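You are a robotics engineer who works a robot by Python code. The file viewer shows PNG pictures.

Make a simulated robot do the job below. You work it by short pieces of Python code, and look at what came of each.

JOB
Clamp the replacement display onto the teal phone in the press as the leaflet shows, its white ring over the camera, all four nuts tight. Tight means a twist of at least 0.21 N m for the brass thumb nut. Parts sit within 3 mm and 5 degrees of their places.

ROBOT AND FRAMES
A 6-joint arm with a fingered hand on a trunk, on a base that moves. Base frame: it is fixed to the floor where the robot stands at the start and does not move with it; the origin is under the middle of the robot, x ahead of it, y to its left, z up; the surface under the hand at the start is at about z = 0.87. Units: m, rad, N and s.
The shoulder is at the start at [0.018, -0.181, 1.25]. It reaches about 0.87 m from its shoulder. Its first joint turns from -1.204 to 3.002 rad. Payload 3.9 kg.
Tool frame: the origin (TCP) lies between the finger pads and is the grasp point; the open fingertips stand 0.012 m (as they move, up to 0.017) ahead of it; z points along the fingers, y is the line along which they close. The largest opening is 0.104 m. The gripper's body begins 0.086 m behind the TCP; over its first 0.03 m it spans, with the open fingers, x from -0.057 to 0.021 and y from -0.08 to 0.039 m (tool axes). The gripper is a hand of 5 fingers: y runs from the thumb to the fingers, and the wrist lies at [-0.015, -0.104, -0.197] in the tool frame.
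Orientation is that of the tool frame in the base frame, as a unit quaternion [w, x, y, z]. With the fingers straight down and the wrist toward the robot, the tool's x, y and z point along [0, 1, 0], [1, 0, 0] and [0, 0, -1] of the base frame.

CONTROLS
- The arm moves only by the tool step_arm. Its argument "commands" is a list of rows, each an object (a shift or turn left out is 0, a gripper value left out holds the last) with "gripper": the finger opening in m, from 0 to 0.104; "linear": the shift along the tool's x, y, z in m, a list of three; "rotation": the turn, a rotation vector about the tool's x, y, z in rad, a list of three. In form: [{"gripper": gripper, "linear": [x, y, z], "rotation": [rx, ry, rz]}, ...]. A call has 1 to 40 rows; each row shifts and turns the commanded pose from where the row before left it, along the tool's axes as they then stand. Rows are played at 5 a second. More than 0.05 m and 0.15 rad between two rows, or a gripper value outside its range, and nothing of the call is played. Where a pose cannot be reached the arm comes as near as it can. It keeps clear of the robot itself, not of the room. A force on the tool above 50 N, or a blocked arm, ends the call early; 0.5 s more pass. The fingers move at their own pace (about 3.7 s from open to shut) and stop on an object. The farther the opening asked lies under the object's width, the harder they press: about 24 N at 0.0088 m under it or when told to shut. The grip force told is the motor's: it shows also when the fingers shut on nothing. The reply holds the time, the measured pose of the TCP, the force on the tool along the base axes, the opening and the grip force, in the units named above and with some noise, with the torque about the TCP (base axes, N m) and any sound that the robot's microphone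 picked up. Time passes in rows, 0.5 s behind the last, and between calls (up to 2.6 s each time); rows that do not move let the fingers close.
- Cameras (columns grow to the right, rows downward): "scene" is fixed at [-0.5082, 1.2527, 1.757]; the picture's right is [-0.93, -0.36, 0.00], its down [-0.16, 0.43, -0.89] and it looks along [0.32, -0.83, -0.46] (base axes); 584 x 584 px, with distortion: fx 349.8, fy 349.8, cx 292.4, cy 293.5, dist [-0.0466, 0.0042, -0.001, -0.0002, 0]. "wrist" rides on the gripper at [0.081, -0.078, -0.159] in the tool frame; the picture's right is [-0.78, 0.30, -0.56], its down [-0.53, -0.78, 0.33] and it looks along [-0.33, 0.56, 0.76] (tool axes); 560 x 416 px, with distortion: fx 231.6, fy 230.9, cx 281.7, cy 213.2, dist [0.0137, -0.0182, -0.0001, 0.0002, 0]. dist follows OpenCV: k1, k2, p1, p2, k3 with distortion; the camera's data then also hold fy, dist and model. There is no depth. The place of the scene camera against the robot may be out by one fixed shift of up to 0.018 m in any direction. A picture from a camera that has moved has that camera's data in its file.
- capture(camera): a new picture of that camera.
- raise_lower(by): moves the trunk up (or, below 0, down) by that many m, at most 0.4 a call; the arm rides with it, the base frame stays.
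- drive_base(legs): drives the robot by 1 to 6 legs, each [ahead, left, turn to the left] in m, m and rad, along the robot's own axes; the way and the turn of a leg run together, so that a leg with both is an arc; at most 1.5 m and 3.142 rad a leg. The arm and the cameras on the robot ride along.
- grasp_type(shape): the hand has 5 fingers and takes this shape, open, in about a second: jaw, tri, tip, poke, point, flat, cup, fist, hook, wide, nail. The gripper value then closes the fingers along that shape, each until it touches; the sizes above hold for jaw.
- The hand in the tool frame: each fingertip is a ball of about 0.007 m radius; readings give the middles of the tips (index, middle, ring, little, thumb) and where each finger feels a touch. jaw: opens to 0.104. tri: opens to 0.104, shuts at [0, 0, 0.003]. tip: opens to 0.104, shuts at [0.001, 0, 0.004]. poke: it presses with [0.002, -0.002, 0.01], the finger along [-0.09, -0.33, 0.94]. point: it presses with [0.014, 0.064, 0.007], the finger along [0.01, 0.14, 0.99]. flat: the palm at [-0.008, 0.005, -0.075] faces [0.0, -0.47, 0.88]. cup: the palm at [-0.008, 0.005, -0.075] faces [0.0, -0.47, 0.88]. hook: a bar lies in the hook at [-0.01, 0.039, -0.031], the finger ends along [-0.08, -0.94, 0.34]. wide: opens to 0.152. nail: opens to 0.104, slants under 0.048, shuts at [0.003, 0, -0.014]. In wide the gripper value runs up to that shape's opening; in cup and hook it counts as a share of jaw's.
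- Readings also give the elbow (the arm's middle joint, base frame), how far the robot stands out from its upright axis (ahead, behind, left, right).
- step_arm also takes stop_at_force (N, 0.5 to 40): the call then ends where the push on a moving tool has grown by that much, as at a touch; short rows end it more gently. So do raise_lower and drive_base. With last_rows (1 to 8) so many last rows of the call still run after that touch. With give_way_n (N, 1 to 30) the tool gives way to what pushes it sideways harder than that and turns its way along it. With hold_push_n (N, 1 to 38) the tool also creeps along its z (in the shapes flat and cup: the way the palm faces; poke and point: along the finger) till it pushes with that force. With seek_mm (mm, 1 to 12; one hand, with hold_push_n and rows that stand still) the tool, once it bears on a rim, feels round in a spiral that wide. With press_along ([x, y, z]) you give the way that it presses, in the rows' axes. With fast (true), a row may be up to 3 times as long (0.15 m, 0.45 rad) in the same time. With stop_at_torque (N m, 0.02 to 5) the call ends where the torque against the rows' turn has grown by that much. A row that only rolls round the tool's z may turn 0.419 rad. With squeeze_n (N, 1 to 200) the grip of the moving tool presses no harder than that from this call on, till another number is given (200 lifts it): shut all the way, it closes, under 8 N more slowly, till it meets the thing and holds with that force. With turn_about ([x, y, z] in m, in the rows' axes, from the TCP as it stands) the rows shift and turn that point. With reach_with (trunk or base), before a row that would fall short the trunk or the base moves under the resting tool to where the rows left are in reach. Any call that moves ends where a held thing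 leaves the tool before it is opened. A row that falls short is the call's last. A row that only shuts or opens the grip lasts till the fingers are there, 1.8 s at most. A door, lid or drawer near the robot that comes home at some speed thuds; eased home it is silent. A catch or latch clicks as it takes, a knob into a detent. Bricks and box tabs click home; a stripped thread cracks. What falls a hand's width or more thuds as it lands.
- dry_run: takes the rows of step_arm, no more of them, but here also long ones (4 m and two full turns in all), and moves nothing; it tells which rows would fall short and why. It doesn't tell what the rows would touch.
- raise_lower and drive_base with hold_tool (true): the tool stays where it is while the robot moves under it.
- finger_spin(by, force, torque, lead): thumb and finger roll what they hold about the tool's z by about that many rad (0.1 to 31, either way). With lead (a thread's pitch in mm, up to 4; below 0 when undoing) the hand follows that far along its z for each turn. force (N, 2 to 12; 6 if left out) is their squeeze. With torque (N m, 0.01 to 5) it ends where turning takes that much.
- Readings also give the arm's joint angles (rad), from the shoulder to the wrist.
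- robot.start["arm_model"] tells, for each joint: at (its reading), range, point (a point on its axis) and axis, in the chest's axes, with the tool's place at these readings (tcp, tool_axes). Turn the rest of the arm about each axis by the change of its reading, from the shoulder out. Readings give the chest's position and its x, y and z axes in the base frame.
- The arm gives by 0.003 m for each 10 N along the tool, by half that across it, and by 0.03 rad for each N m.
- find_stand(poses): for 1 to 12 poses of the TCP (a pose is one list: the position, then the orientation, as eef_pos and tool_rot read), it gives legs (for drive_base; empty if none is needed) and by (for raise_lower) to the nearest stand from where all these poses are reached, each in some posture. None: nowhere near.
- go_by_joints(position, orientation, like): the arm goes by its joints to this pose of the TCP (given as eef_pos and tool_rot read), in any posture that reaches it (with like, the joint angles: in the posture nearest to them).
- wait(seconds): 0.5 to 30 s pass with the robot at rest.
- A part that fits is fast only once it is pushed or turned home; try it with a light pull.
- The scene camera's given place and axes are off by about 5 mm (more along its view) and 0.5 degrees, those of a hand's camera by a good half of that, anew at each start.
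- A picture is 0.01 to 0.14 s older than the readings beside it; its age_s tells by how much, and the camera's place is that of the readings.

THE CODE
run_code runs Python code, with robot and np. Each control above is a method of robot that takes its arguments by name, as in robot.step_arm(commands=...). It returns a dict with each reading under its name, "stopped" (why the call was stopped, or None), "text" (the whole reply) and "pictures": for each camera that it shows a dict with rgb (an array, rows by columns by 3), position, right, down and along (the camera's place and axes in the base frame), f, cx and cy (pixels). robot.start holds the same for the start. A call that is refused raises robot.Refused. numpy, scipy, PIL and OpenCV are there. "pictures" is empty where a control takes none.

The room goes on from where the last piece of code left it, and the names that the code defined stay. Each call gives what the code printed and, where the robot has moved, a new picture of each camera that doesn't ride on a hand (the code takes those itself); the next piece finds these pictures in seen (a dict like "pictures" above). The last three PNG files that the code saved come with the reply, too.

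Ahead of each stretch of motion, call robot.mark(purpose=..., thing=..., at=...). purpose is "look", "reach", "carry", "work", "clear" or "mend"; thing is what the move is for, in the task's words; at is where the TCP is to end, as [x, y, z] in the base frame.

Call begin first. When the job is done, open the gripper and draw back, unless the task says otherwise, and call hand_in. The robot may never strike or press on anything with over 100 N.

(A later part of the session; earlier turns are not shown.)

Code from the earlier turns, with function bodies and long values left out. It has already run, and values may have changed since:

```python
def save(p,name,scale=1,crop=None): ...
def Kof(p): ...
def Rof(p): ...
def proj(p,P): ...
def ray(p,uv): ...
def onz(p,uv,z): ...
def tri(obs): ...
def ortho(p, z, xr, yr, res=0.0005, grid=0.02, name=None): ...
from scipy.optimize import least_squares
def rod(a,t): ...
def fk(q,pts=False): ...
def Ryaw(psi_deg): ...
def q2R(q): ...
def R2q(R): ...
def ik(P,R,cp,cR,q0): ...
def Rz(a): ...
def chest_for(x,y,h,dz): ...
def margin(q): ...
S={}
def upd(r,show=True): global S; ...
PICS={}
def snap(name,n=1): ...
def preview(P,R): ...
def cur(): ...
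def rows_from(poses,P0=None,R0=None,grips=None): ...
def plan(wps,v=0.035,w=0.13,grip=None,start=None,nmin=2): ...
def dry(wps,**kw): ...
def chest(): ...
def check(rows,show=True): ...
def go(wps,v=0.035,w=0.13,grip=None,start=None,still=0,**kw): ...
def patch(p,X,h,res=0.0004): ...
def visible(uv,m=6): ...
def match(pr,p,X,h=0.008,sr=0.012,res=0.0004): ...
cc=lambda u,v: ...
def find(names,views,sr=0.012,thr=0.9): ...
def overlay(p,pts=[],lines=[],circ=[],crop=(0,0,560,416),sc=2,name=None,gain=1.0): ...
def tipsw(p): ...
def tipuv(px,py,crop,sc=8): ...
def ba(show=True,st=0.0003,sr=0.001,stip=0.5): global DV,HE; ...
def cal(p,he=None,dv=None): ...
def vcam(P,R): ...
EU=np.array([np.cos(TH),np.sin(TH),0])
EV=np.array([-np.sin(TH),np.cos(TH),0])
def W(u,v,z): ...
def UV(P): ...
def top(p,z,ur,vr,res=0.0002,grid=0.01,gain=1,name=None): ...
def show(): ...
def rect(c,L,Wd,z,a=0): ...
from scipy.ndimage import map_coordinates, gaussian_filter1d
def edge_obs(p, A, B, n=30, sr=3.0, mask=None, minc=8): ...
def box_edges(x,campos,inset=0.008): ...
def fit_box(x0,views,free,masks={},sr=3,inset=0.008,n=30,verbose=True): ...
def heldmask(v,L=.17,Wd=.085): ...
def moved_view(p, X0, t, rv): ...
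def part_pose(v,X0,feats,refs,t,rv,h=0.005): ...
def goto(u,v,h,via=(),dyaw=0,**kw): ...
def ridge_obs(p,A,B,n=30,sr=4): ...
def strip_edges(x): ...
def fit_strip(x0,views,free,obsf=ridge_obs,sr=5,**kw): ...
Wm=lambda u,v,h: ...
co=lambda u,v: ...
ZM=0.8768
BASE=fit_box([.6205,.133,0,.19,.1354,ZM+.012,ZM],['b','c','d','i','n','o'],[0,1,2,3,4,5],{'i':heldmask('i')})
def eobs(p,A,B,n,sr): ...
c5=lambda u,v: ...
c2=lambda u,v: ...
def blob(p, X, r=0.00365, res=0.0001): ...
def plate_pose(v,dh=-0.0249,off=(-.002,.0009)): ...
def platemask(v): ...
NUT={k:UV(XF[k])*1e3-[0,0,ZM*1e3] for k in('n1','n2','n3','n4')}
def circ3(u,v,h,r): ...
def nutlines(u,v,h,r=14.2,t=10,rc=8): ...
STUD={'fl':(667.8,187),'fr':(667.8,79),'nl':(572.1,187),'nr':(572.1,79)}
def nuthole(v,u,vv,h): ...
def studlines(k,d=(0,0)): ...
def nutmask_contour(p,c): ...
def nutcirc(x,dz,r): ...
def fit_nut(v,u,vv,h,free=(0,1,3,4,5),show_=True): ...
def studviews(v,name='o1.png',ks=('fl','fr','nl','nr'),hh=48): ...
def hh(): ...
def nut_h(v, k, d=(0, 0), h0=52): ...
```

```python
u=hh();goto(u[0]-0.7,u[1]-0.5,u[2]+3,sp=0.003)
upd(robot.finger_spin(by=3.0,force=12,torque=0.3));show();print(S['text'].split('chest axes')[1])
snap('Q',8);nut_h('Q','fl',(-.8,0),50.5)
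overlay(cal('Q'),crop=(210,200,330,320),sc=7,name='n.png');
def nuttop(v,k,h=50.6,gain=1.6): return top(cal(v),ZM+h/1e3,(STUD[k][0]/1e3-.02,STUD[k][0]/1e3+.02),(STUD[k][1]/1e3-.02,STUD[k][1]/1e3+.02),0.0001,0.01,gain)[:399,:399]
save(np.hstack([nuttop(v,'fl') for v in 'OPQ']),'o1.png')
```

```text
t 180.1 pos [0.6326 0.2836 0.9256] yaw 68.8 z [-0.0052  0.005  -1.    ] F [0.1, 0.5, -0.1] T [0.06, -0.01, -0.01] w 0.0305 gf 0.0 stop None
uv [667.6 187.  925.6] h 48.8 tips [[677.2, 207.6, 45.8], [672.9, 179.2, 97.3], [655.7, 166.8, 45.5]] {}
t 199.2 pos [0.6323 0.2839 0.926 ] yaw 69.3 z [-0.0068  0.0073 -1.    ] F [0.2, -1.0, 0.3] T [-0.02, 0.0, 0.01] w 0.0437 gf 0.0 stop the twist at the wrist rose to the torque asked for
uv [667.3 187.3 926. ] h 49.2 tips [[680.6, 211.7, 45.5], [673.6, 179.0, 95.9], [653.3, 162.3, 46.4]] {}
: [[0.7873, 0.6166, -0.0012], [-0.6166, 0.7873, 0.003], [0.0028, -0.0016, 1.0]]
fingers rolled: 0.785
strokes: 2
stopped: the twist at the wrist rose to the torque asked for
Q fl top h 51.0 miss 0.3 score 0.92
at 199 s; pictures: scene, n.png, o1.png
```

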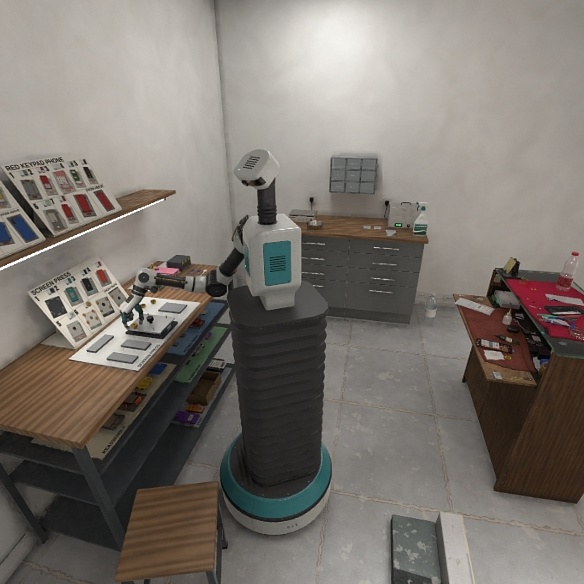

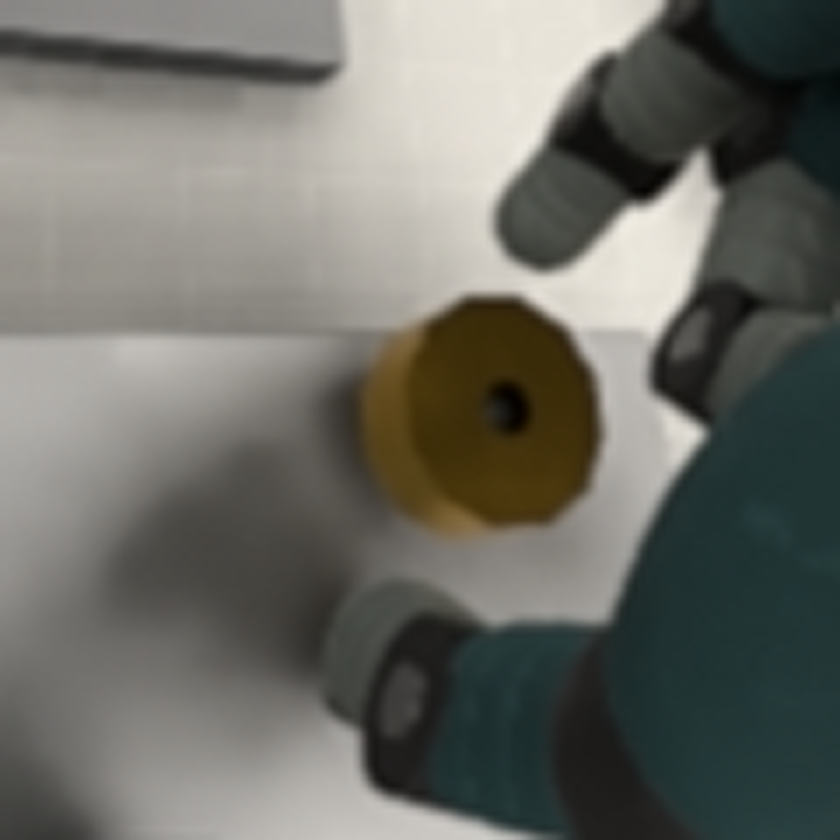

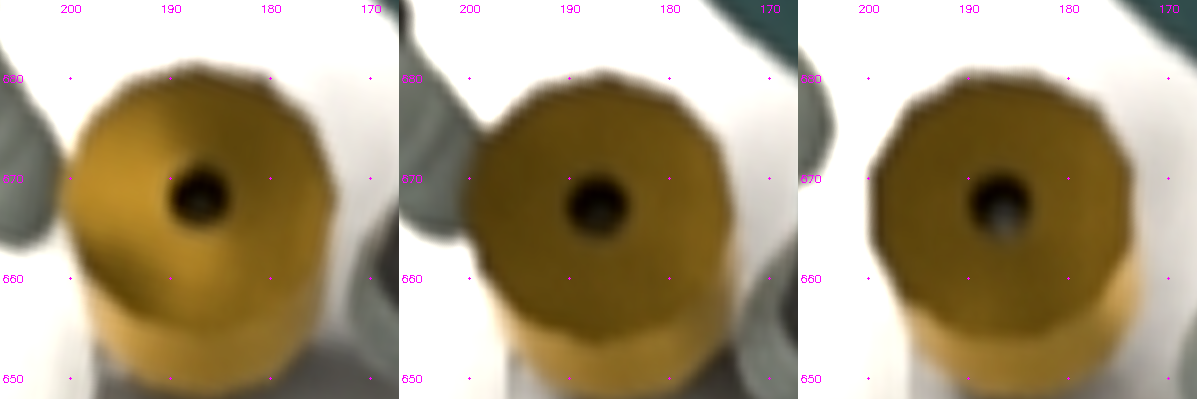

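```python
def to_nut(k,name,psi,via,tag):
    n=NUT[k];u=hh();P,R=cur()
    robot.mark(purpose='reach',thing=name,at=Wm(n[0],n[1],15).tolist())
    go([(Wm(u[0],u[1],72),R)]+via+[(Wm(n[0],n[1],56),psi),(Wm(n[0],n[1],37),psi)],v=0.02,grip=0.042,still=2);show()
    snap(tag,6);o=nuthole(tag,n[0],n[1],16.3)
    overlay(cal(tag),lines=nutlines(*o,16.3,13.4),crop=(120,130,420,416),sc=3,name='n.png');return o
o=to_nut('n2','second brass thumb nut',30,[(Wm(735,115,82),48)],'R')
```

```text
t 202.4 pos [0.7759 0.1693 0.9142] yaw 30.3 z [ 0.0017 -0.001  -1.    ] F [0.2, -0.4, -0.8] T [0.02, -0.01, 0.01] w 0.0437 gf 0.0 stop None
uv [792.4  52.8 914.2] h 37.4 tips [[818.0, 63.3, 33.6], [792.0, 42.9, 84.2], [765.7, 42.1, 34.7]] {'mean force': [0.12, 0.06, -0.39]}
nut hole [791.8  52.3] r 3.09 score 0.94 rel tcp [-0.6 -0.4] tool [-0.1 -0.7 21.1]
at 202 s; pictures: scene, n.png
```

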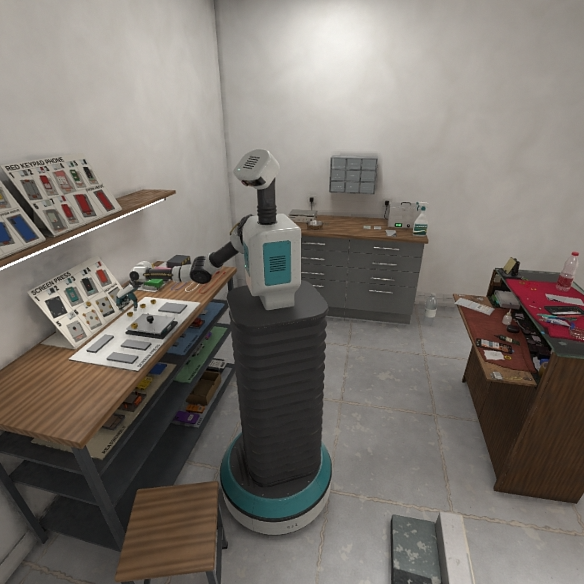

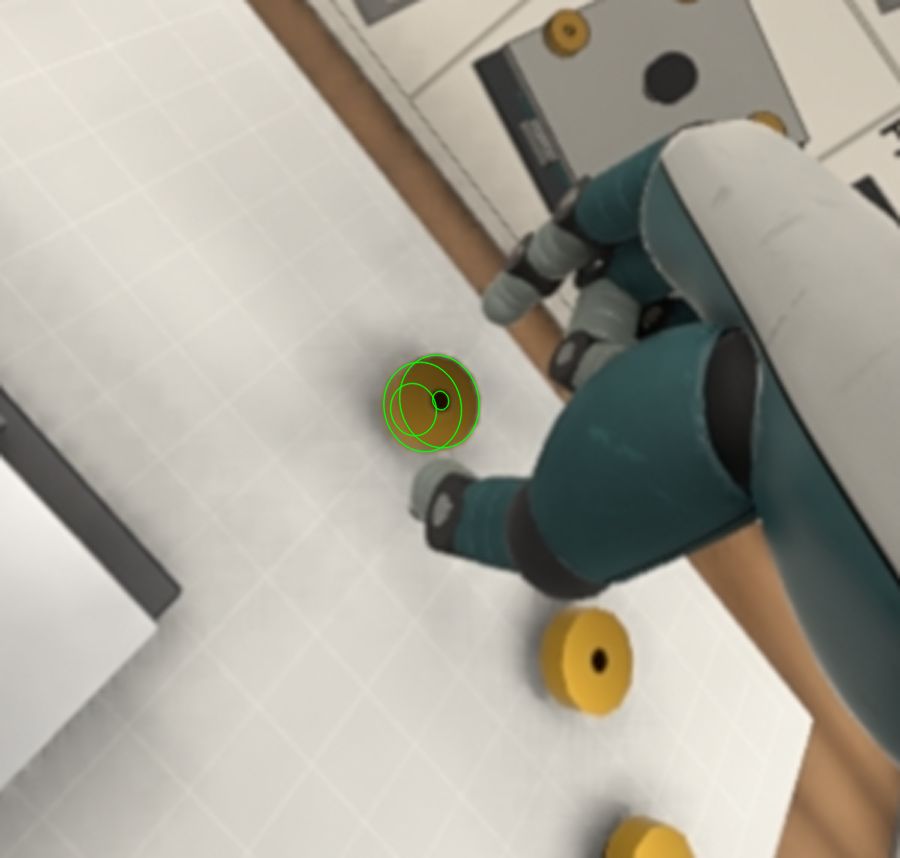

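```python
def pick_nut(o,tag):
    goto(o[0],o[1],15.5,via=[(o[0],o[1],29)],sp=0.006,stop_at_force=4)
    assert S['stopped'] is None
    snap(tag+'0',4);o2=nuthole(tag+'0',o[0],o[1],16.3)
    assert np.linalg.norm(o2-hh()[:2])<2.5
    upd(robot.step_arm(commands=[{'gripper':0.018},{}],squeeze_n=8));show()
    snap(tag,6);nuthole(tag,o2[0],o2[1],16.3)
    assert S['gripper_width']>0.022 and S['touch'][0] and S['touch'][4]
    return 16.3-hh()[2]
def carry_nut(k,name,psi,via,tag):
    u=hh();P,R=cur();a=STUD[k]
    robot.mark(purpose='carry',thing=name,at=Wm(*a,52).tolist())
    go([(Wm(u[0],u[1],42),R)]+via+[(Wm(a[0],a[1],80),psi)],v=0.018,still=2);show()
    look_nut(tag)
def look_nut(tag):
    snap(tag,8);u=hh();o=nuthole(tag,u[0],u[1],u[2]+DH);studviews(tag)
    overlay(cal(tag),lines=nutlines(*o,u[2]+DH,13.4)[:2],crop=(210,200,330,320),sc=6,name='n.png',gain=1.2);return o
DH=pick_nut(o,'S')
carry_nut('nr','second brass thumb nut',62,[(Wm(750,55,78),36),(Wm(600,74,86),58)],'T')
bi=fit_box(BASE,['T'],[0,1,2])
```

```text
t 204.5 pos [0.7765 0.169  0.8921] yaw 30.3 z [ 0.001   0.0017 -1.    ] F [0.9, 0.0, -0.2] T [0.02, 0.01, -0.03] w 0.0437 gf 0.1 stop None
uv [793.   52.4 892.1] h 15.3 tips [[818.6, 62.9, 11.5], [792.6, 42.4, 62.1], [766.3, 41.7, 12.6]] {}
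nut hole [792.8  52.3] r 3.09 score 0.94 rel tcp [-0.2 -0.1] tool [-0.  -0.2 -1. ]
t 205.9 pos [0.7762 0.1688 0.8918] yaw 30.3 z [ 0.0017 -0.001  -1.    ] F [-0.1, 0.6, -0.7] T [-0.01, 0.0, -0.01] w 0.026 gf 3.6 stop None
uv [792.6  52.2 891.8] h 15.0 tips [[809.8, 60.5, 10.9], [791.8, 43.3, 69.0], [774.1, 44.7, 12.1]] {'mean force': [0.0, -0.14, 0.13], 'touch': [[0.0023, 0.0141, 0.0039], None, None, None, [0.0024, -0.014, 0.0032]]}
nut hole [792.2  53.2] r 3.09 score 0.95 rel tcp [-0.4  1. ] tool [ 1.1 -0.  -1.3]
t 210.3 pos [0.555  0.1623 0.9576] yaw 61.8 z [ 0.0019 -0.0005 -1.    ] F [0.0, 0.8, -0.1] T [0.0, 0.01, 0.0] w 0.0263 gf 4.2 stop None
uv [572.9  78.5 957.6] h 80.8 tips [[584.7, 93.3, 77.0], [577.2, 71.9, 135.8], [561.0, 62.4, 77.9]] {'mean force': [-0.08, 0.22, -0.61], 'touch': [[0.0025, 0.0139, 0.0036], None, None, None, [0.0026, -0.0134, 0.0029]]}
nut hole [570.8  79.5] r 3.33 score 0.86 rel tcp [-2.1  1. ] tool [ 2.3 -0.5 -1.3]
u 620.8 v 134.6 a 0.13 L 189.7 W 135.3 ht 11.4 hb 0.0 [('T', 0, 3, 1.12), ('T', 1, 30, -0.0), ('T', 2, 6, 0.22), ('T', 3, 19, 0.02)]
at 210 s; pictures: scene, o1.png, n.png
```

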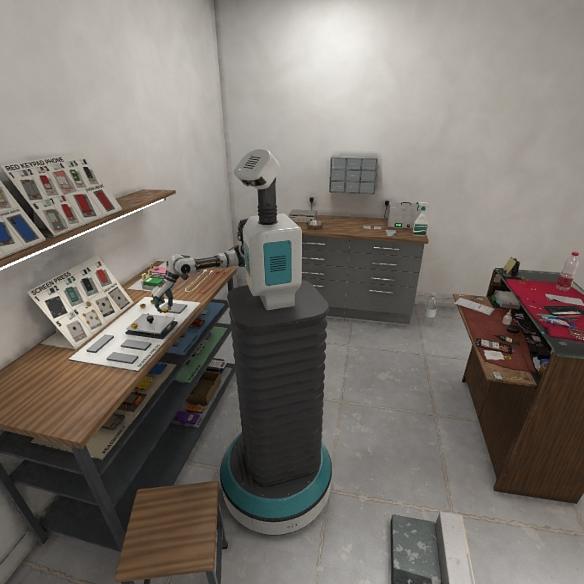

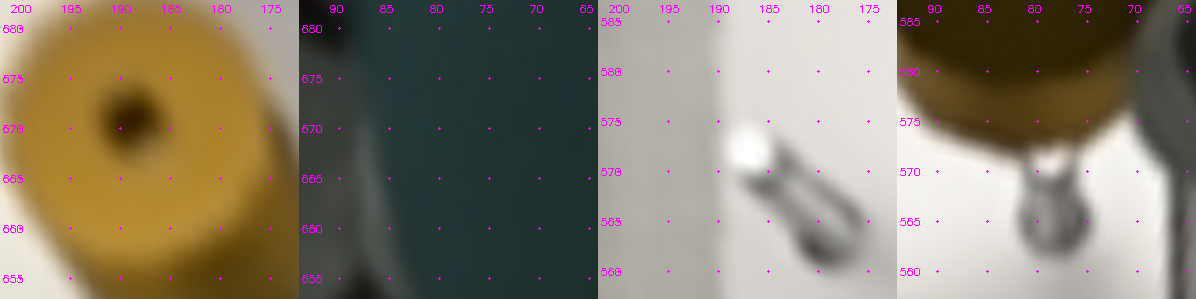

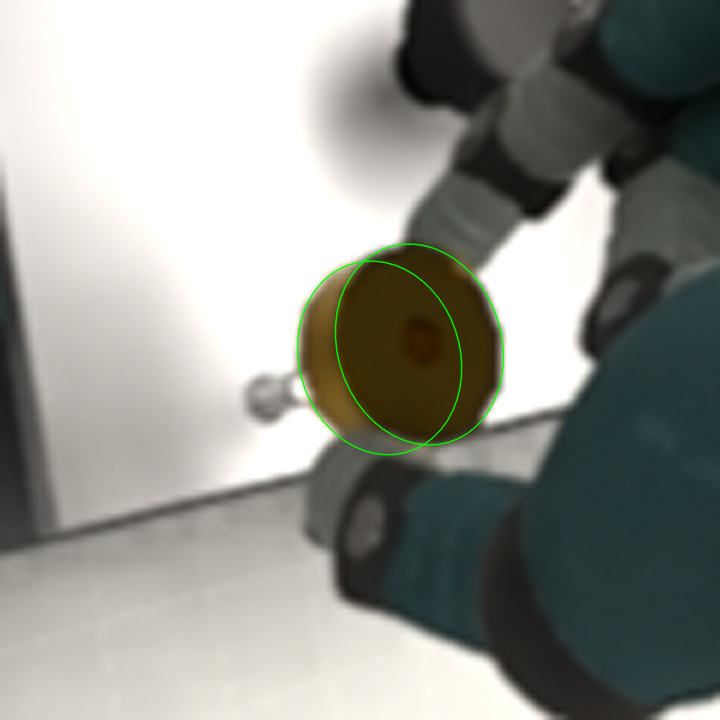

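```python
u=hh();goto(u[0]+1.4,u[1]-0.9,67,via=[(u[0]+1.4,u[1]-0.9,75)],sp=0.004,stop_at_force=3,still=1)
o=look_nut('U')
```

```text
t 211.8 pos [0.5549 0.1637 0.9442] yaw 61.9 z [ 0.0019 -0.0005 -1.    ] F [-0.1, 0.0, -0.6] T [-0.02, 0.04, 0.01] w 0.0263 gf 3.8 stop None
uv [573.   79.9 944.2] h 67.4 tips [[584.8, 94.7, 63.6], [577.3, 73.3, 122.4], [561.2, 63.8, 64.5]] {'touch': [[0.0024, 0.0138, 0.0039], None, None, None, [0.0016, -0.0138, 0.0033]]}
nut hole [571.6  79.4] r 3.32 score 0.87 rel tcp [-1.4 -0.5] tool [ 0.8 -1.3 -1.3]
at 212 s; pictures: scene, o1.png, n.png
```

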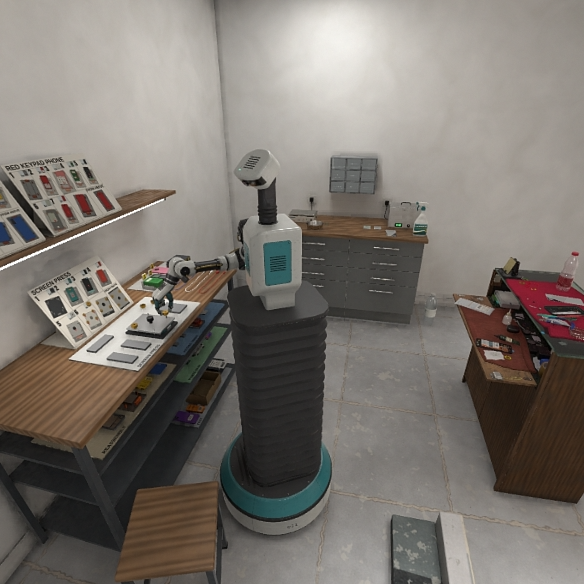

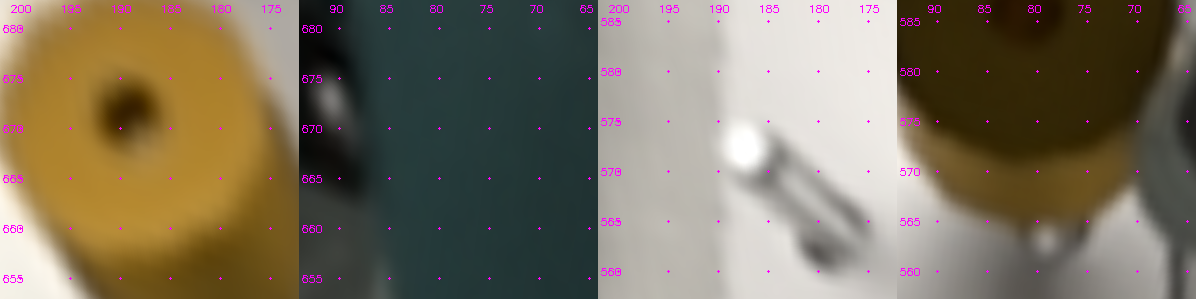

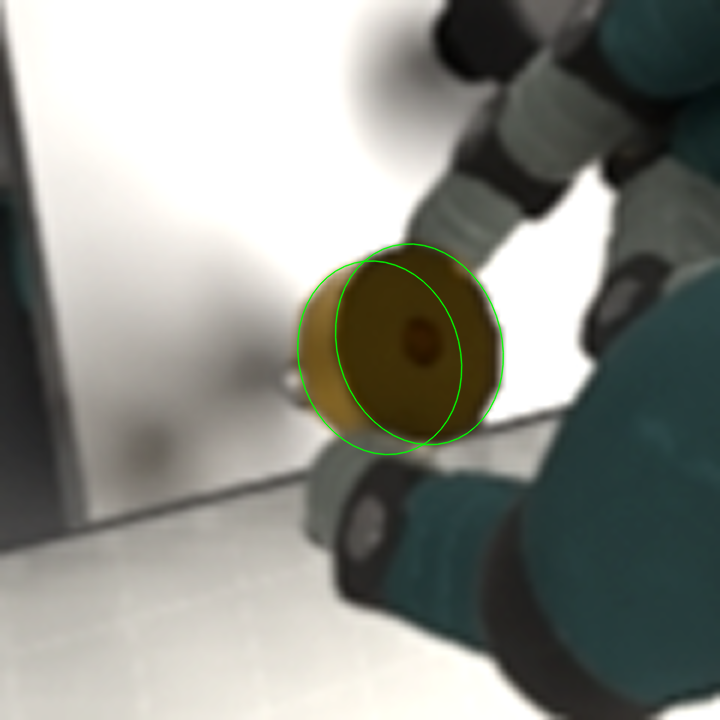

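```python
u=hh();goto(u[0]+0.8,u[1]-0.4,52.6,via=[(u[0]+0.8,u[1]-0.4,u[2]-1.5)],sp=0.0018,stop_at_force=2,still=3)
o=look_nut('V');nut_h('V','nr',(0.2,0),54)
```

```text
t 214.6 pos [0.5556 0.1618 0.9295] yaw 61.9 z [ 0.0019 -0.0005 -1.    ] F [0.5, 0.1, 1.5] T [-0.01, 0.0, 0.01] w 0.0265 gf 3.6 stop None
uv [573.4  77.9 929.5] h 52.7 tips [[585.2, 92.7, 48.9], [577.7, 71.3, 107.7], [560.1, 62.4, 49.1]] {'mean force': [-0.69, -0.06, 0.45], 'touch': [[0.0018, 0.0145, 0.0037], None, None, None, [0.0019, -0.0143, 0.0025]]}
nut hole [572.   78.5] r 3.06 score 0.96 rel tcp [-1.4  0.6] tool [ 1.4 -0.4 -1.3]
V nr top h 53.5 miss 0.5 score 0.97
at 215 s; pictures: scene, o1.png, n.png
```

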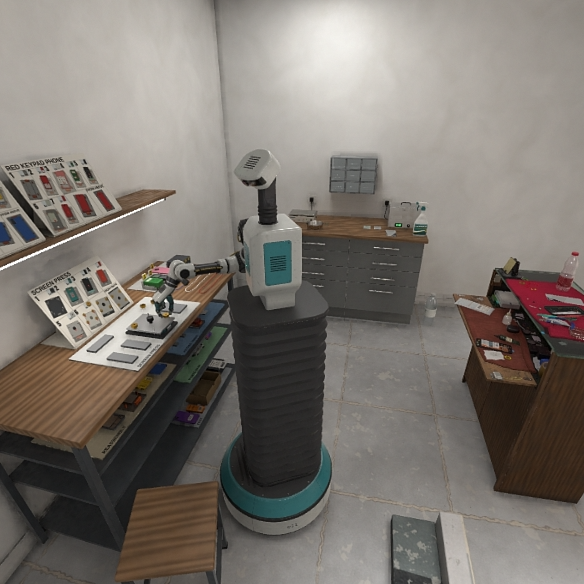

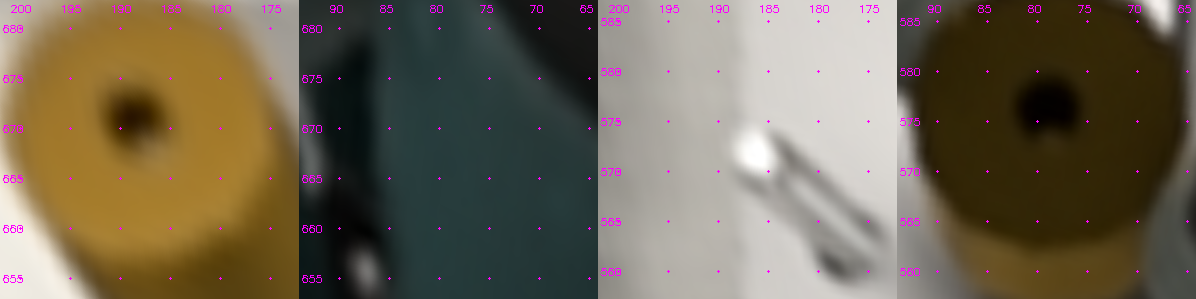

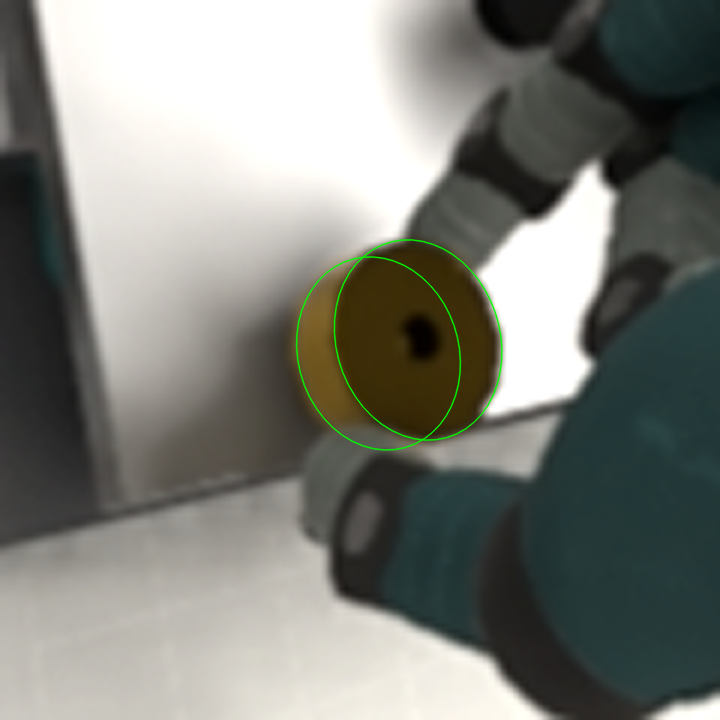

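```python
def spin(**kw):
    upd(robot.finger_spin(**kw));show();print(S['text'].split('chest axes')[1].split('\n',1)[-1])
robot.mark(purpose='work',thing='second brass thumb nut',at=Wm(*STUD['nr'],49).tolist())
spin(by=19.5,force=6,torque=0.3,lead=0.8)
snap('W',8);nut_h('W','nr',(0.2,0),51.5)
overlay(cal('W'),crop=(210,200,330,320),sc=6,name='n.png');
```

```text
t 274.8 pos [0.5549 0.1488 0.9244] yaw -25.7 z [-0.0038  0.0023 -1.    ] F [-0.2, -0.3, 2.7] T [0.04, 0.13, 0.0] w 0.034 gf 0.1 stop None
uv [570.8  65.1 924.4] h 47.6 tips [[588.7, 52.7, 43.5], [562.6, 59.5, 95.2], [549.4, 82.1, 44.9]] {'mean force': [-0.84, -3.03, 2.7], 'touch': [None, None, None, None, [0.0052, -0.0297, 0.0114]]}
fingers rolled: 19.513
strokes: 27
W nr top h 50.8 miss 0.6 score 0.81
at 275 s; pictures: scene, n.png
```

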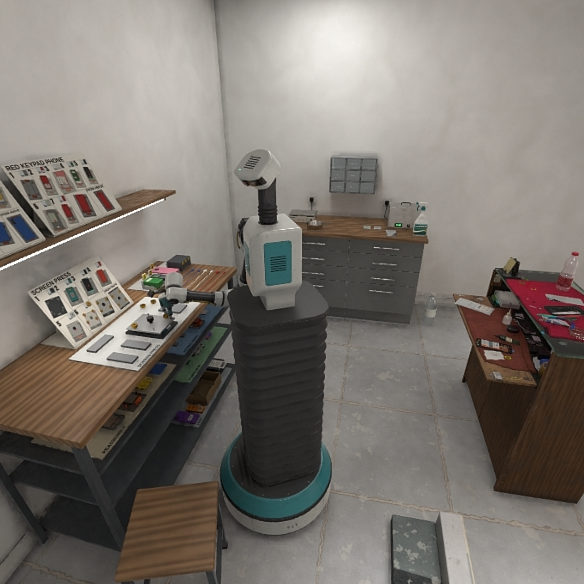

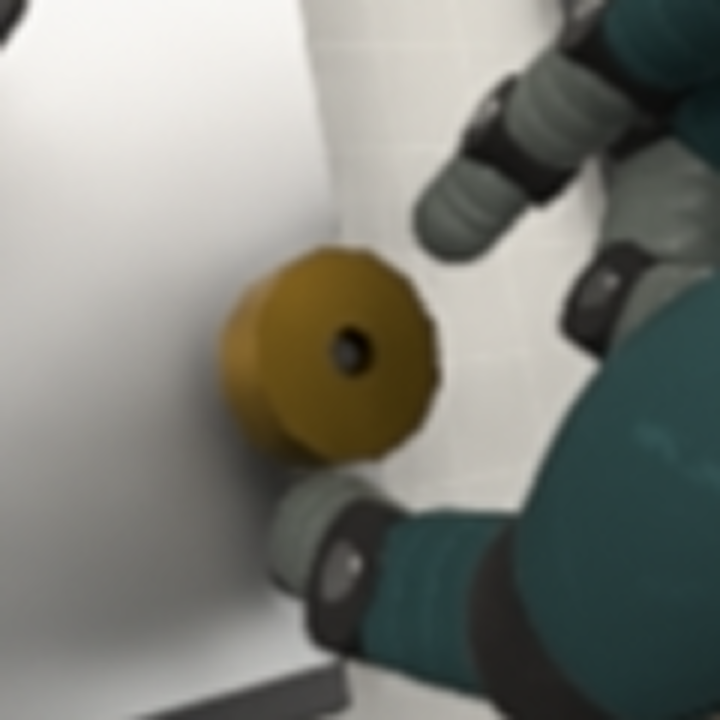

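```python
print(S['text'])
bi=fit_box(BASE,['W'],[0,1,2])
overlay(cal('W'),lines=[np.linspace(a,b,10) for a,b in box_edges(BASE,cal('W')['position'])]+sum([studlines(k)[:1] for k in STUD],[]),crop=(0,30,420,400),sc=2.6,name='w1.png');
wp=[(Wm(571.3,70,51),-25),(Wm(572.2,78.8,51),-10),(Wm(572.2,78.8,49.5),68)]
check(plan(wp,v=0.006));dry(wp,v=0.006)
```

```text
time_s: 274.8
eef_pos: [0.5549, 0.1488, 0.9244]
tool_rot: [-0.002, 0.847, 0.532, -0.001]
wrist_force: [-0.2, -0.3, 2.7]
mean force: [-0.84, -3.03, 2.7]
ft_torque: [0.04, 0.13, 0.0]
gripper_width: 0.034
gripper_force: 0.1
shape: tip
fingertips: [[-0.0002, 0.0218, 0.004], [-0.0092, -0.0038, -0.0476], [-0.0249, -0.0065, -0.0541], [-0.0359, -0.0079, -0.0623], [0.002, -0.0272, 0.0028]]
touch: [-, -, -, -, [0.0052, -0.0297, 0.0114]]
joint angles: [0.042, 0.225, 0.0, 1.829, -0.353, -1.583, 1.082]
elbow: [0.1998, 0.0362, 1.033]
trunk travel left (down, up): [-0.454, 0.003]
robot x, y, heading: [0.0006, 0.2096, 0.663]
stands out: [0.441, 0.304, 0.286, 0.436]
chest position: [-0.0215, 0.1814, 1.3507]
chest axes: [[0.7872, 0.6167, 0.0001], [-0.6167, 0.7872, 0.0025], [0.0014, -0.002, 1.0]]
fingers rolled: 19.513
strokes: 27
u 619.7 v 132.7 a 0.10 L 189.7 W 135.3 ht 11.4 hb 0.0 [('W', 0, 3, 0.37), ('W', 1, 25, -0.01), ('W', 2, 3, -1.22), ('W', 3, 5, 0.02)]
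[0.43 0.46 0.51 0.56 0.58 0.56 0.54 0.53 0.53 0.53 0.54 0.56 0.58 0.62 0.63] [-0.11  0.83  0.    1.88  1.03 -1.06 -0.34]
every row is in reach
fingertips at the last pose, as now bent (base frame): [[0.562, 0.183, 0.921], [0.561, 0.156, 0.973], [0.575, 0.147, 0.98], [0.585, 0.142, 0.987], [0.542, 0.138, 0.922]]
at 275 s; pictures: scene, w1.png
```

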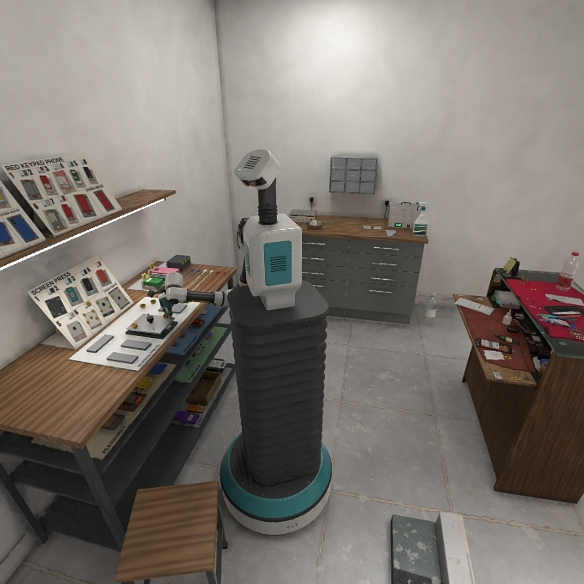

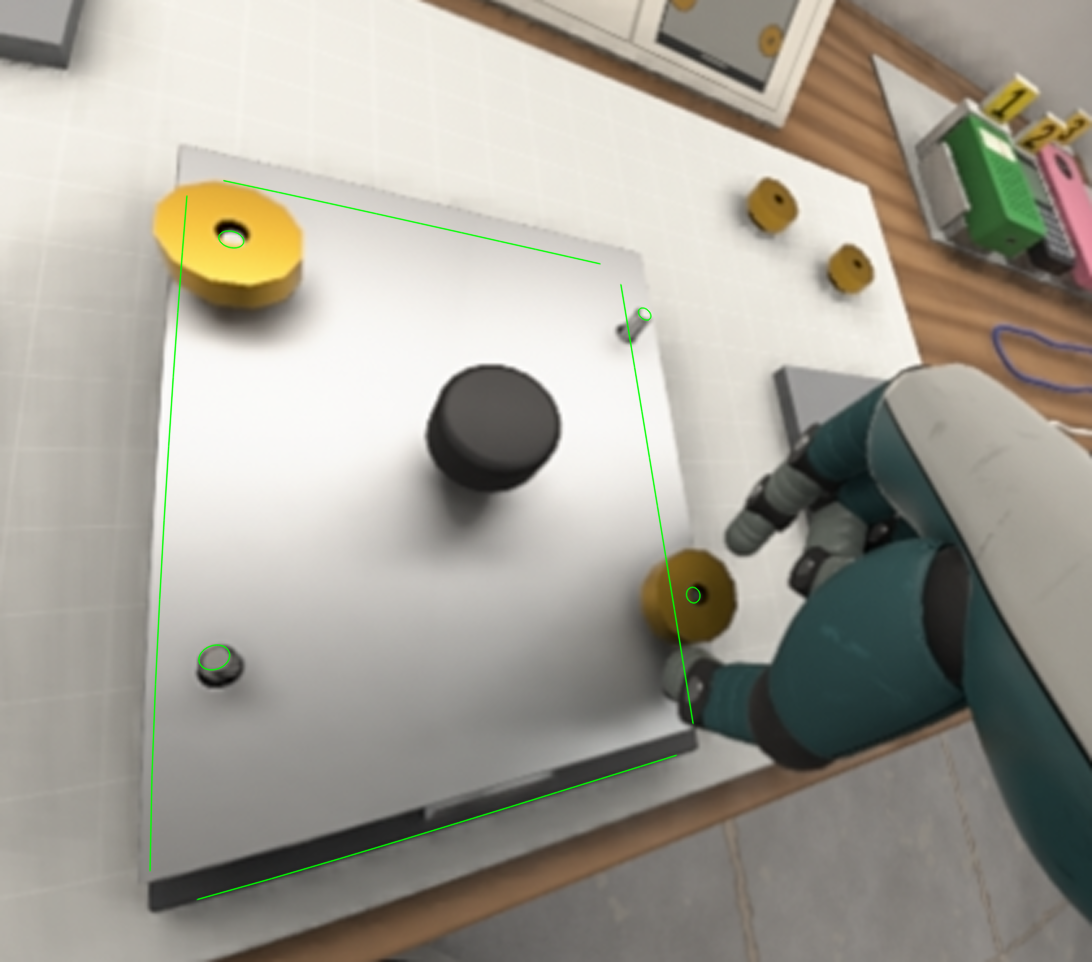

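```python
upd(robot.wait(seconds=0.5));show();print(S['joint angles'],S['fingertips'])
```

```text
t 275.3 pos [0.5548 0.1492 0.9246] yaw -25.7 z [-0.0038  0.0023 -1.    ] F [-1.2, 0.6, 2.2] T [0.09, 0.07, -0.02] w 0.0324 gf 0.1 stop None
uv [570.8  65.6 924.6] h 47.8 tips [[588.7, 53.1, 43.7], [562.6, 60.0, 95.4], [550.4, 80.6, 44.5]] {'mean force': [-0.65, 0.55, 2.66], 'touch': [None, None, None, None, [0.0048, -0.0276, 0.012]]}
[0.042, 0.225, 0.0, 1.831, -0.351, -1.583, 1.082] [[-0.0002, 0.0218, 0.004], [-0.0092, -0.0038, -0.0476], [-0.0249, -0.0065, -0.0541], [-0.0359, -0.0079, -0.0623], [0.001, -0.0253, 0.0034]]
at 275 s; pictures: scene
```

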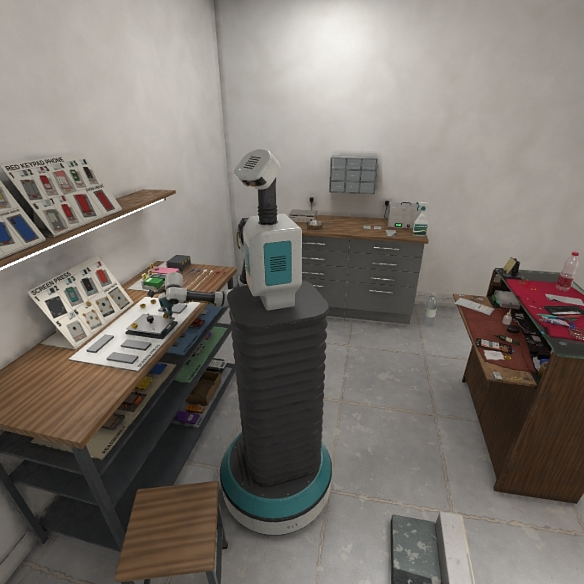

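```python
robot.mark(purpose='mend',thing='second brass thumb nut',at=Wm(*STUD['nr'],50).tolist())
go([(Wm(571.0,67,51.5),-25),(Wm(572.2,78.8,51.5),-10),(Wm(572.2,78.8,50.8),66)],v=0.005,grip=0.044,still=2,stop_at_force=6);show()
snap('X',8);o=nuthole('X',572.2,78.8,50.8)
overlay(cal('X'),crop=(210,200,330,320),sc=6,name='n.png');
```

```text
t 278.9 pos [0.5544 0.1629 0.9273] yaw 65.7 z [ 0.0015 -0.0024 -1.    ] F [0.1, -0.3, -0.1] T [0.02, 0.0, 0.01] w 0.0445 gf 0.0 stop None
uv [572.4  79.2 927.3] h 50.5 tips [[588.0, 102.4, 47.3], [577.6, 71.0, 96.8], [556.2, 53.7, 47.8]] {'mean force': [-0.05, -0.41, -0.12]}
nut hole [570.9  78.6] r 3.13 score 0.91 rel tcp [-1.5 -0.5] tool [ 1.  -1.3 -0.3]
at 279 s; pictures: scene, n.png
```

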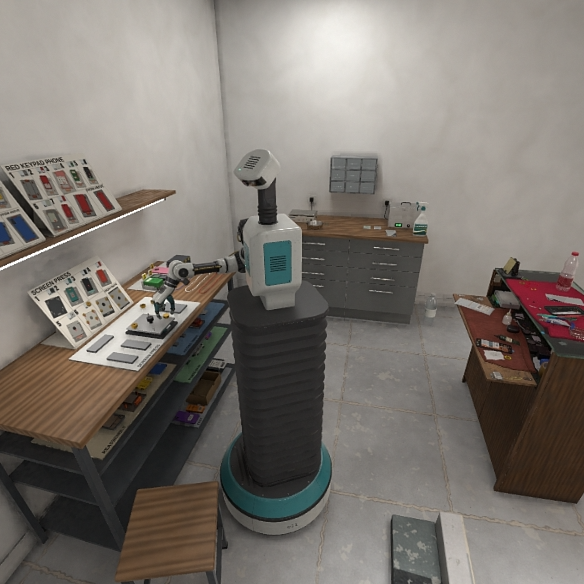

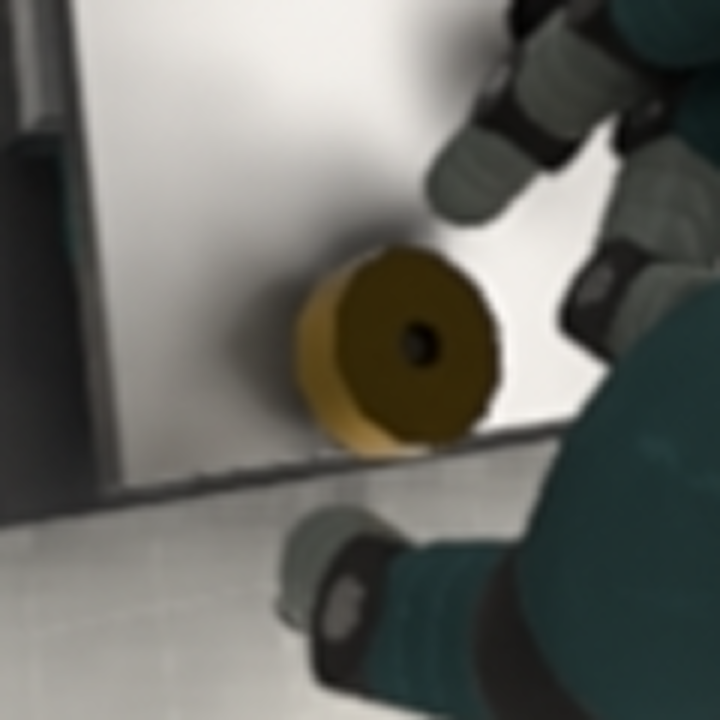

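```python
robot.mark(purpose='work',thing='second brass thumb nut',at=Wm(*STUD['nr'],50).tolist())
u=hh();goto(u[0]-1.1,u[1]-0.4,u[2]-0.5,sp=0.003)
spin(by=3.0,force=12,torque=0.3)
snap('Y',8);nut_h('Y','nr',(0,0),50.5)
overlay(cal('Y'),crop=(210,200,330,320),sc=6,name='n.png');
save(np.hstack([nuttop(v,'nr') for v in 'WXY']),'o1.png')
```

```text
t 279.6 pos [0.5545 0.1617 0.9262] yaw 65.7 z [ 0.0015 -0.0024 -1.    ] F [-0.5, -0.1, -0.1] T [0.0, 0.0, 0.03] w 0.0445 gf 0.1 stop None
uv [572.3  78.  926.2] h 49.4 tips [[587.9, 101.2, 46.2], [577.5, 69.8, 95.7], [556.1, 52.5, 46.7]] {}
t 332.6 pos [0.5549 0.1629 0.9263] yaw 85.6 z [ 0.006  -0.0002 -1.    ] F [0.4, -0.2, 0.0] T [-0.01, 0.04, -0.02] w 0.0448 gf 0.0 stop it turns too hard, or the strokes slip, at about 0.27 N m
uv [572.9  79.1 926.3] h 49.5 tips [[579.6, 106.3, 46.3], [580.4, 73.2, 95.9], [566.4, 49.6, 46.8]] {}
fingers rolled: 1.1
strokes: 2
stopped: it turns too hard, or the strokes slip, at about 0.27 N m
Y nr top h 49.1 miss 0.1 score 0.95
at 333 s; pictures: scene, n.png, o1.png
```

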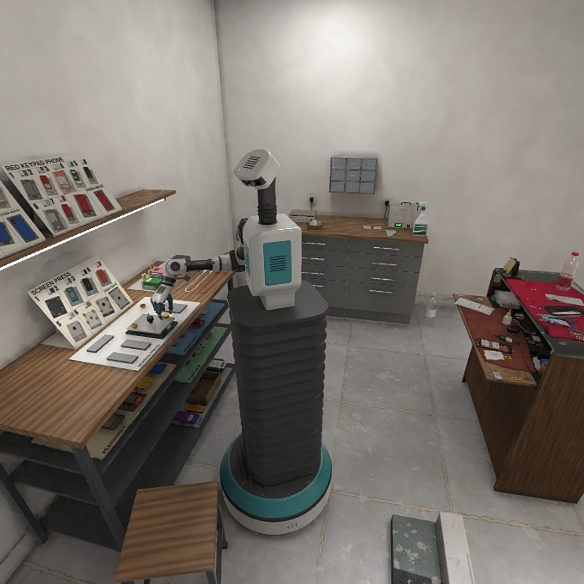

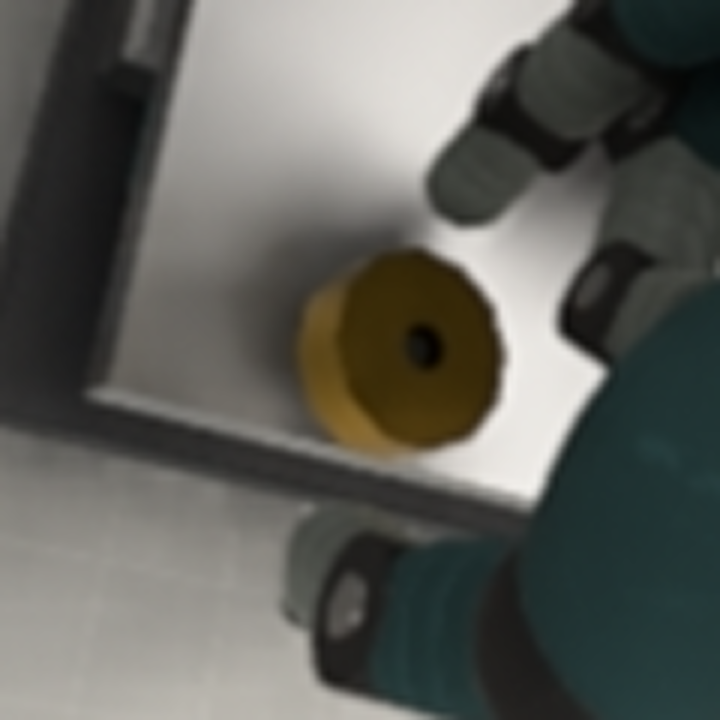

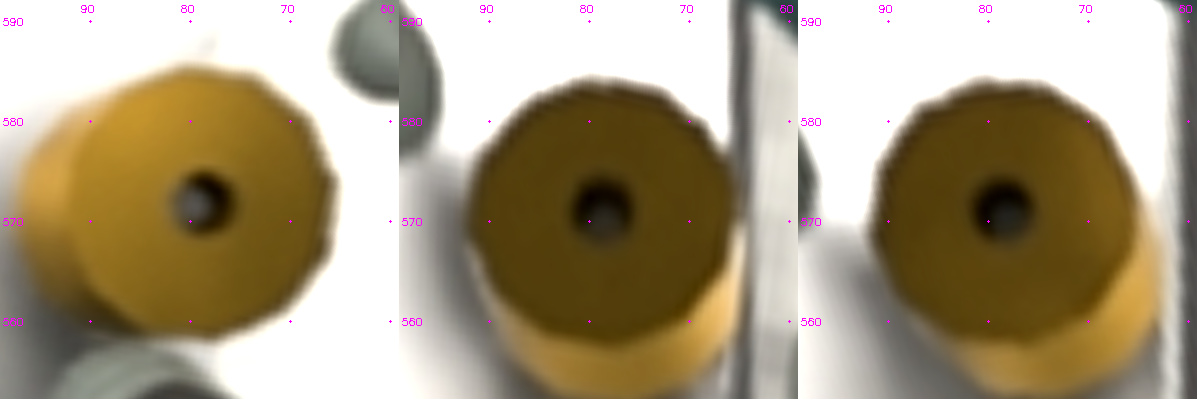

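```python
o=nuthole('Y',572,78.8,50.0)
u=hh();P,R=cur()
rows=rows_from([(P+W((o[0]-u[0])*0.8e-3,(o[1]-u[1])*0.8e-3,0),R)])+[{'gripper':0.0},{},{}]
upd(robot.step_arm(commands=rows,squeeze_n=200));show();print(S['fingertips'])
```

```text
nut hole [571.5  78.7] r 3.02 score 0.93 rel tcp [-1.4 -0.3] tool [ 1.3 -0.7 -0.5]
t 335.1 pos [0.5528 0.1613 0.9262] yaw 85.5 z [ 0.0021  0.0019 -1.    ] F [-0.5, 1.6, -1.0] T [0.01, 0.02, 0.04] w 0.0199 gf 23.3 stop None
uv [570.6  77.8 926.2] h 49.4 tips [[574.7, 95.8, 45.0], [576.7, 71.4, 105.8], [567.3, 62.1, 46.2]] {'mean force': [0.62, 0.87, -0.17], 'touch': [[0.0003, 0.0141, 0.0035], None, None, None, [-0.0006, -0.0118, 0.003]]}
[[0.0, 0.0184, 0.0044], [-0.0075, -0.0048, -0.0564], [-0.0257, -0.0066, -0.063], [-0.0366, -0.0066, -0.0687], [-0.0003, -0.0161, 0.0032]]
at 335 s; pictures: scene
```

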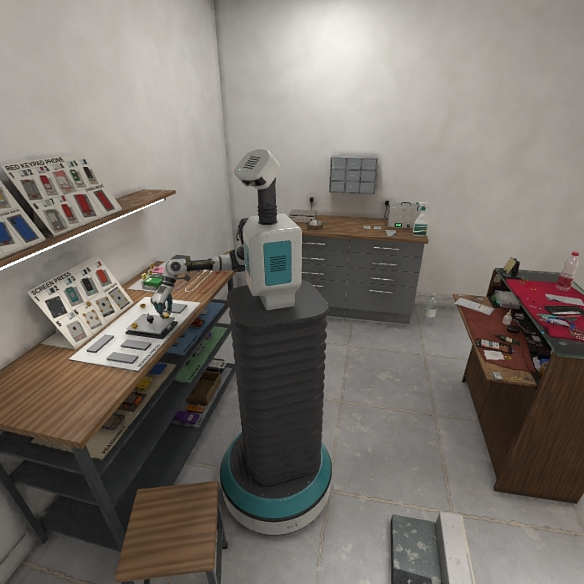

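```python
upd(robot.step_arm(commands=[{'rotation':[0,0,0.03]} for _ in range(12)],stop_at_torque=0.3));show();print(S['fingertips'])
upd(robot.wait(seconds=0.5))
snap('Z',6);overlay(cal('Z'),crop=(210,200,330,320),sc=6,name='n.png');
save(np.hstack([nuttop(v,'nr') for v in 'YZ']),'o1.png')
```

```text
t 338.6 pos [0.5525 0.1626 0.9265] yaw 65.6 z [-0.0011  0.0043 -1.    ] F [0.0, 3.6, -0.2] T [0.03, 0.0, 0.22] w 0.0194 gf 23.9 stop None
uv [570.5  79.1 926.5] h 49.7 tips [[580.5, 94.6, 45.4], [576.6, 72.9, 110.1], [562.3, 64.8, 47.9]] {'touch': [[-0.0015, 0.0137, 0.0031], None, None, None, [-0.0014, -0.0127, 0.0018]]}
[[0.0, 0.0184, 0.0044], [-0.0084, -0.0017, -0.0604], [-0.0257, -0.0044, -0.0658], [-0.0373, -0.006, -0.0699], [-0.0009, -0.0165, 0.0017]]
t 339.1 pos [0.5525 0.1626 0.9265] yaw 65.6 z [-0.0011  0.0043 -1.    ] F [-0.2, 2.7, -0.6] T [0.05, -0.01, 0.2] w 0.0194 gf 24.1 stop None
at 339 s; pictures: scene, n.png, o1.png
```

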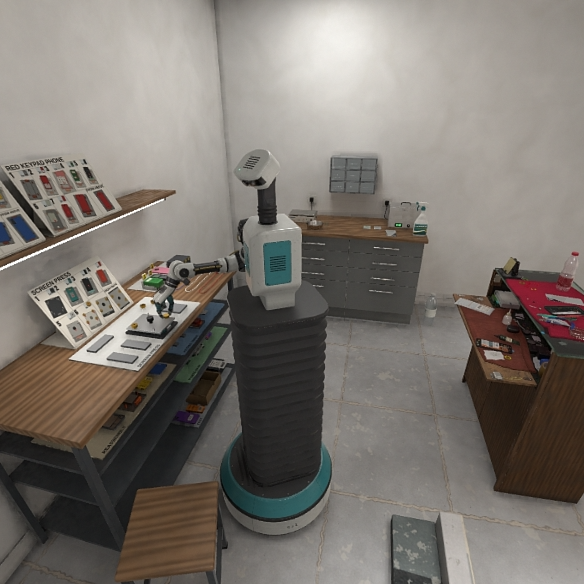

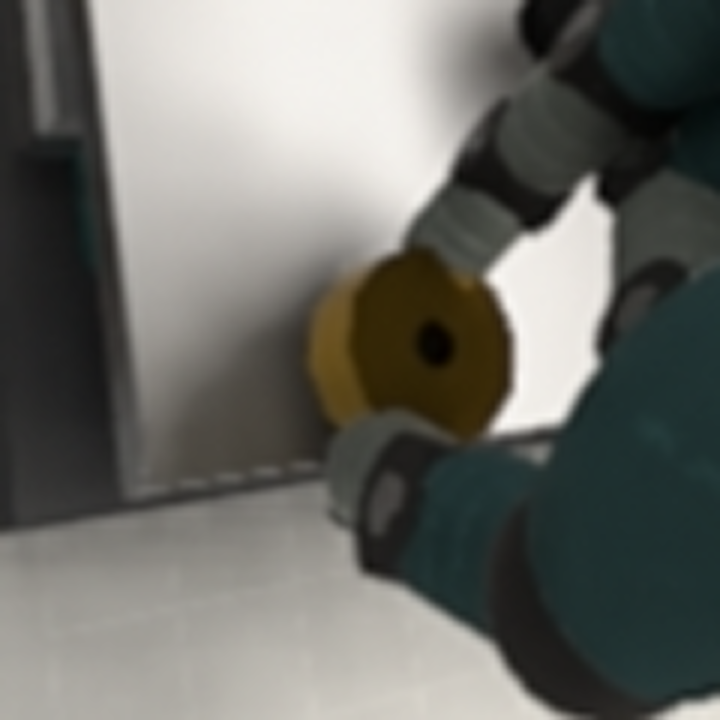

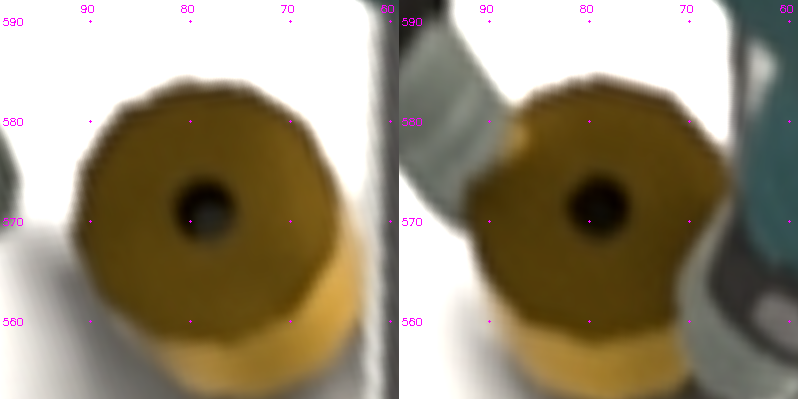

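```python
def nut_angle(v,k,h=50.5,ret=False):
    p=cal(v);X,r,c=blob(p,Wm(*STUD[k],h),r=0.003);img=p['rgb'].astype(float)
    away=np.arctan2((X-p['position'])@EV,(X-p['position'])@EU);A=[];Rr=[];rr=np.arange(0.0105,0.0165,0.00005)
    for a in away+np.radians(np.arange(-88,89,2)):
        uv=proj(p,X+np.outer(rr,np.cos(a)*EU+np.sin(a)*EV));b=map_coordinates(img[...,2],[uv[:,1],uv[:,0]],order=3)
        g=gaussian_filter1d(b,6,order=1,mode='nearest');j=g.argmax()
        if b[-15:].mean()-b[:15].mean()>70:A.append(a);Rr.append(rr[j]*1e3)
    A=np.array(A);Rr=np.array(Rr);M=np.stack([A*0+1,np.cos(A),np.sin(A),np.cos(12*A),np.sin(12*A)],1)
    o=least_squares(lambda y:M@y-Rr,[13.3,0,0,0,0],loss='cauchy',f_scale=0.1)
    print(v,k,'n',len(A),'R %.2f amp %.2f vertex angle %.1f (ccw +)'%(o.x[0],np.hypot(*o.x[3:]),np.degrees(np.arctan2(o.x[4],o.x[3]))/12),'res %.2f'%np.median(np.abs(o.fun)))
for v in 'WXYZ':nut_angle(v,'nr')
for v in 'OPQW':nut_angle(v,'fl')
```

```text
W nr n 89 R 13.58 amp 0.17 vertex angle 8.7 (ccw +) res 0.05
X nr n 77 R 13.60 amp 0.09 vertex angle 6.2 (ccw +) res 0.08
Y nr n 87 R 13.38 amp 0.16 vertex angle 12.8 (ccw +) res 0.06
Z nr n 54 R 13.20 amp 0.17 vertex angle -1.0 (ccw +) res 0.06
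O fl n 75 R 13.59 amp 0.15 vertex angle 2.0 (ccw +) res 0.04
P fl n 66 R 13.25 amp 0.12 vertex angle -4.0 (ccw +) res 0.05
Q fl n 89 R 13.45 amp 0.19 vertex angle 14.6 (ccw +) res 0.05
W fl n 89 R 13.59 amp 0.15 vertex angle -14.9 (ccw +) res 0.05
at 339 s; pictures: none, as the robot has not moved
```

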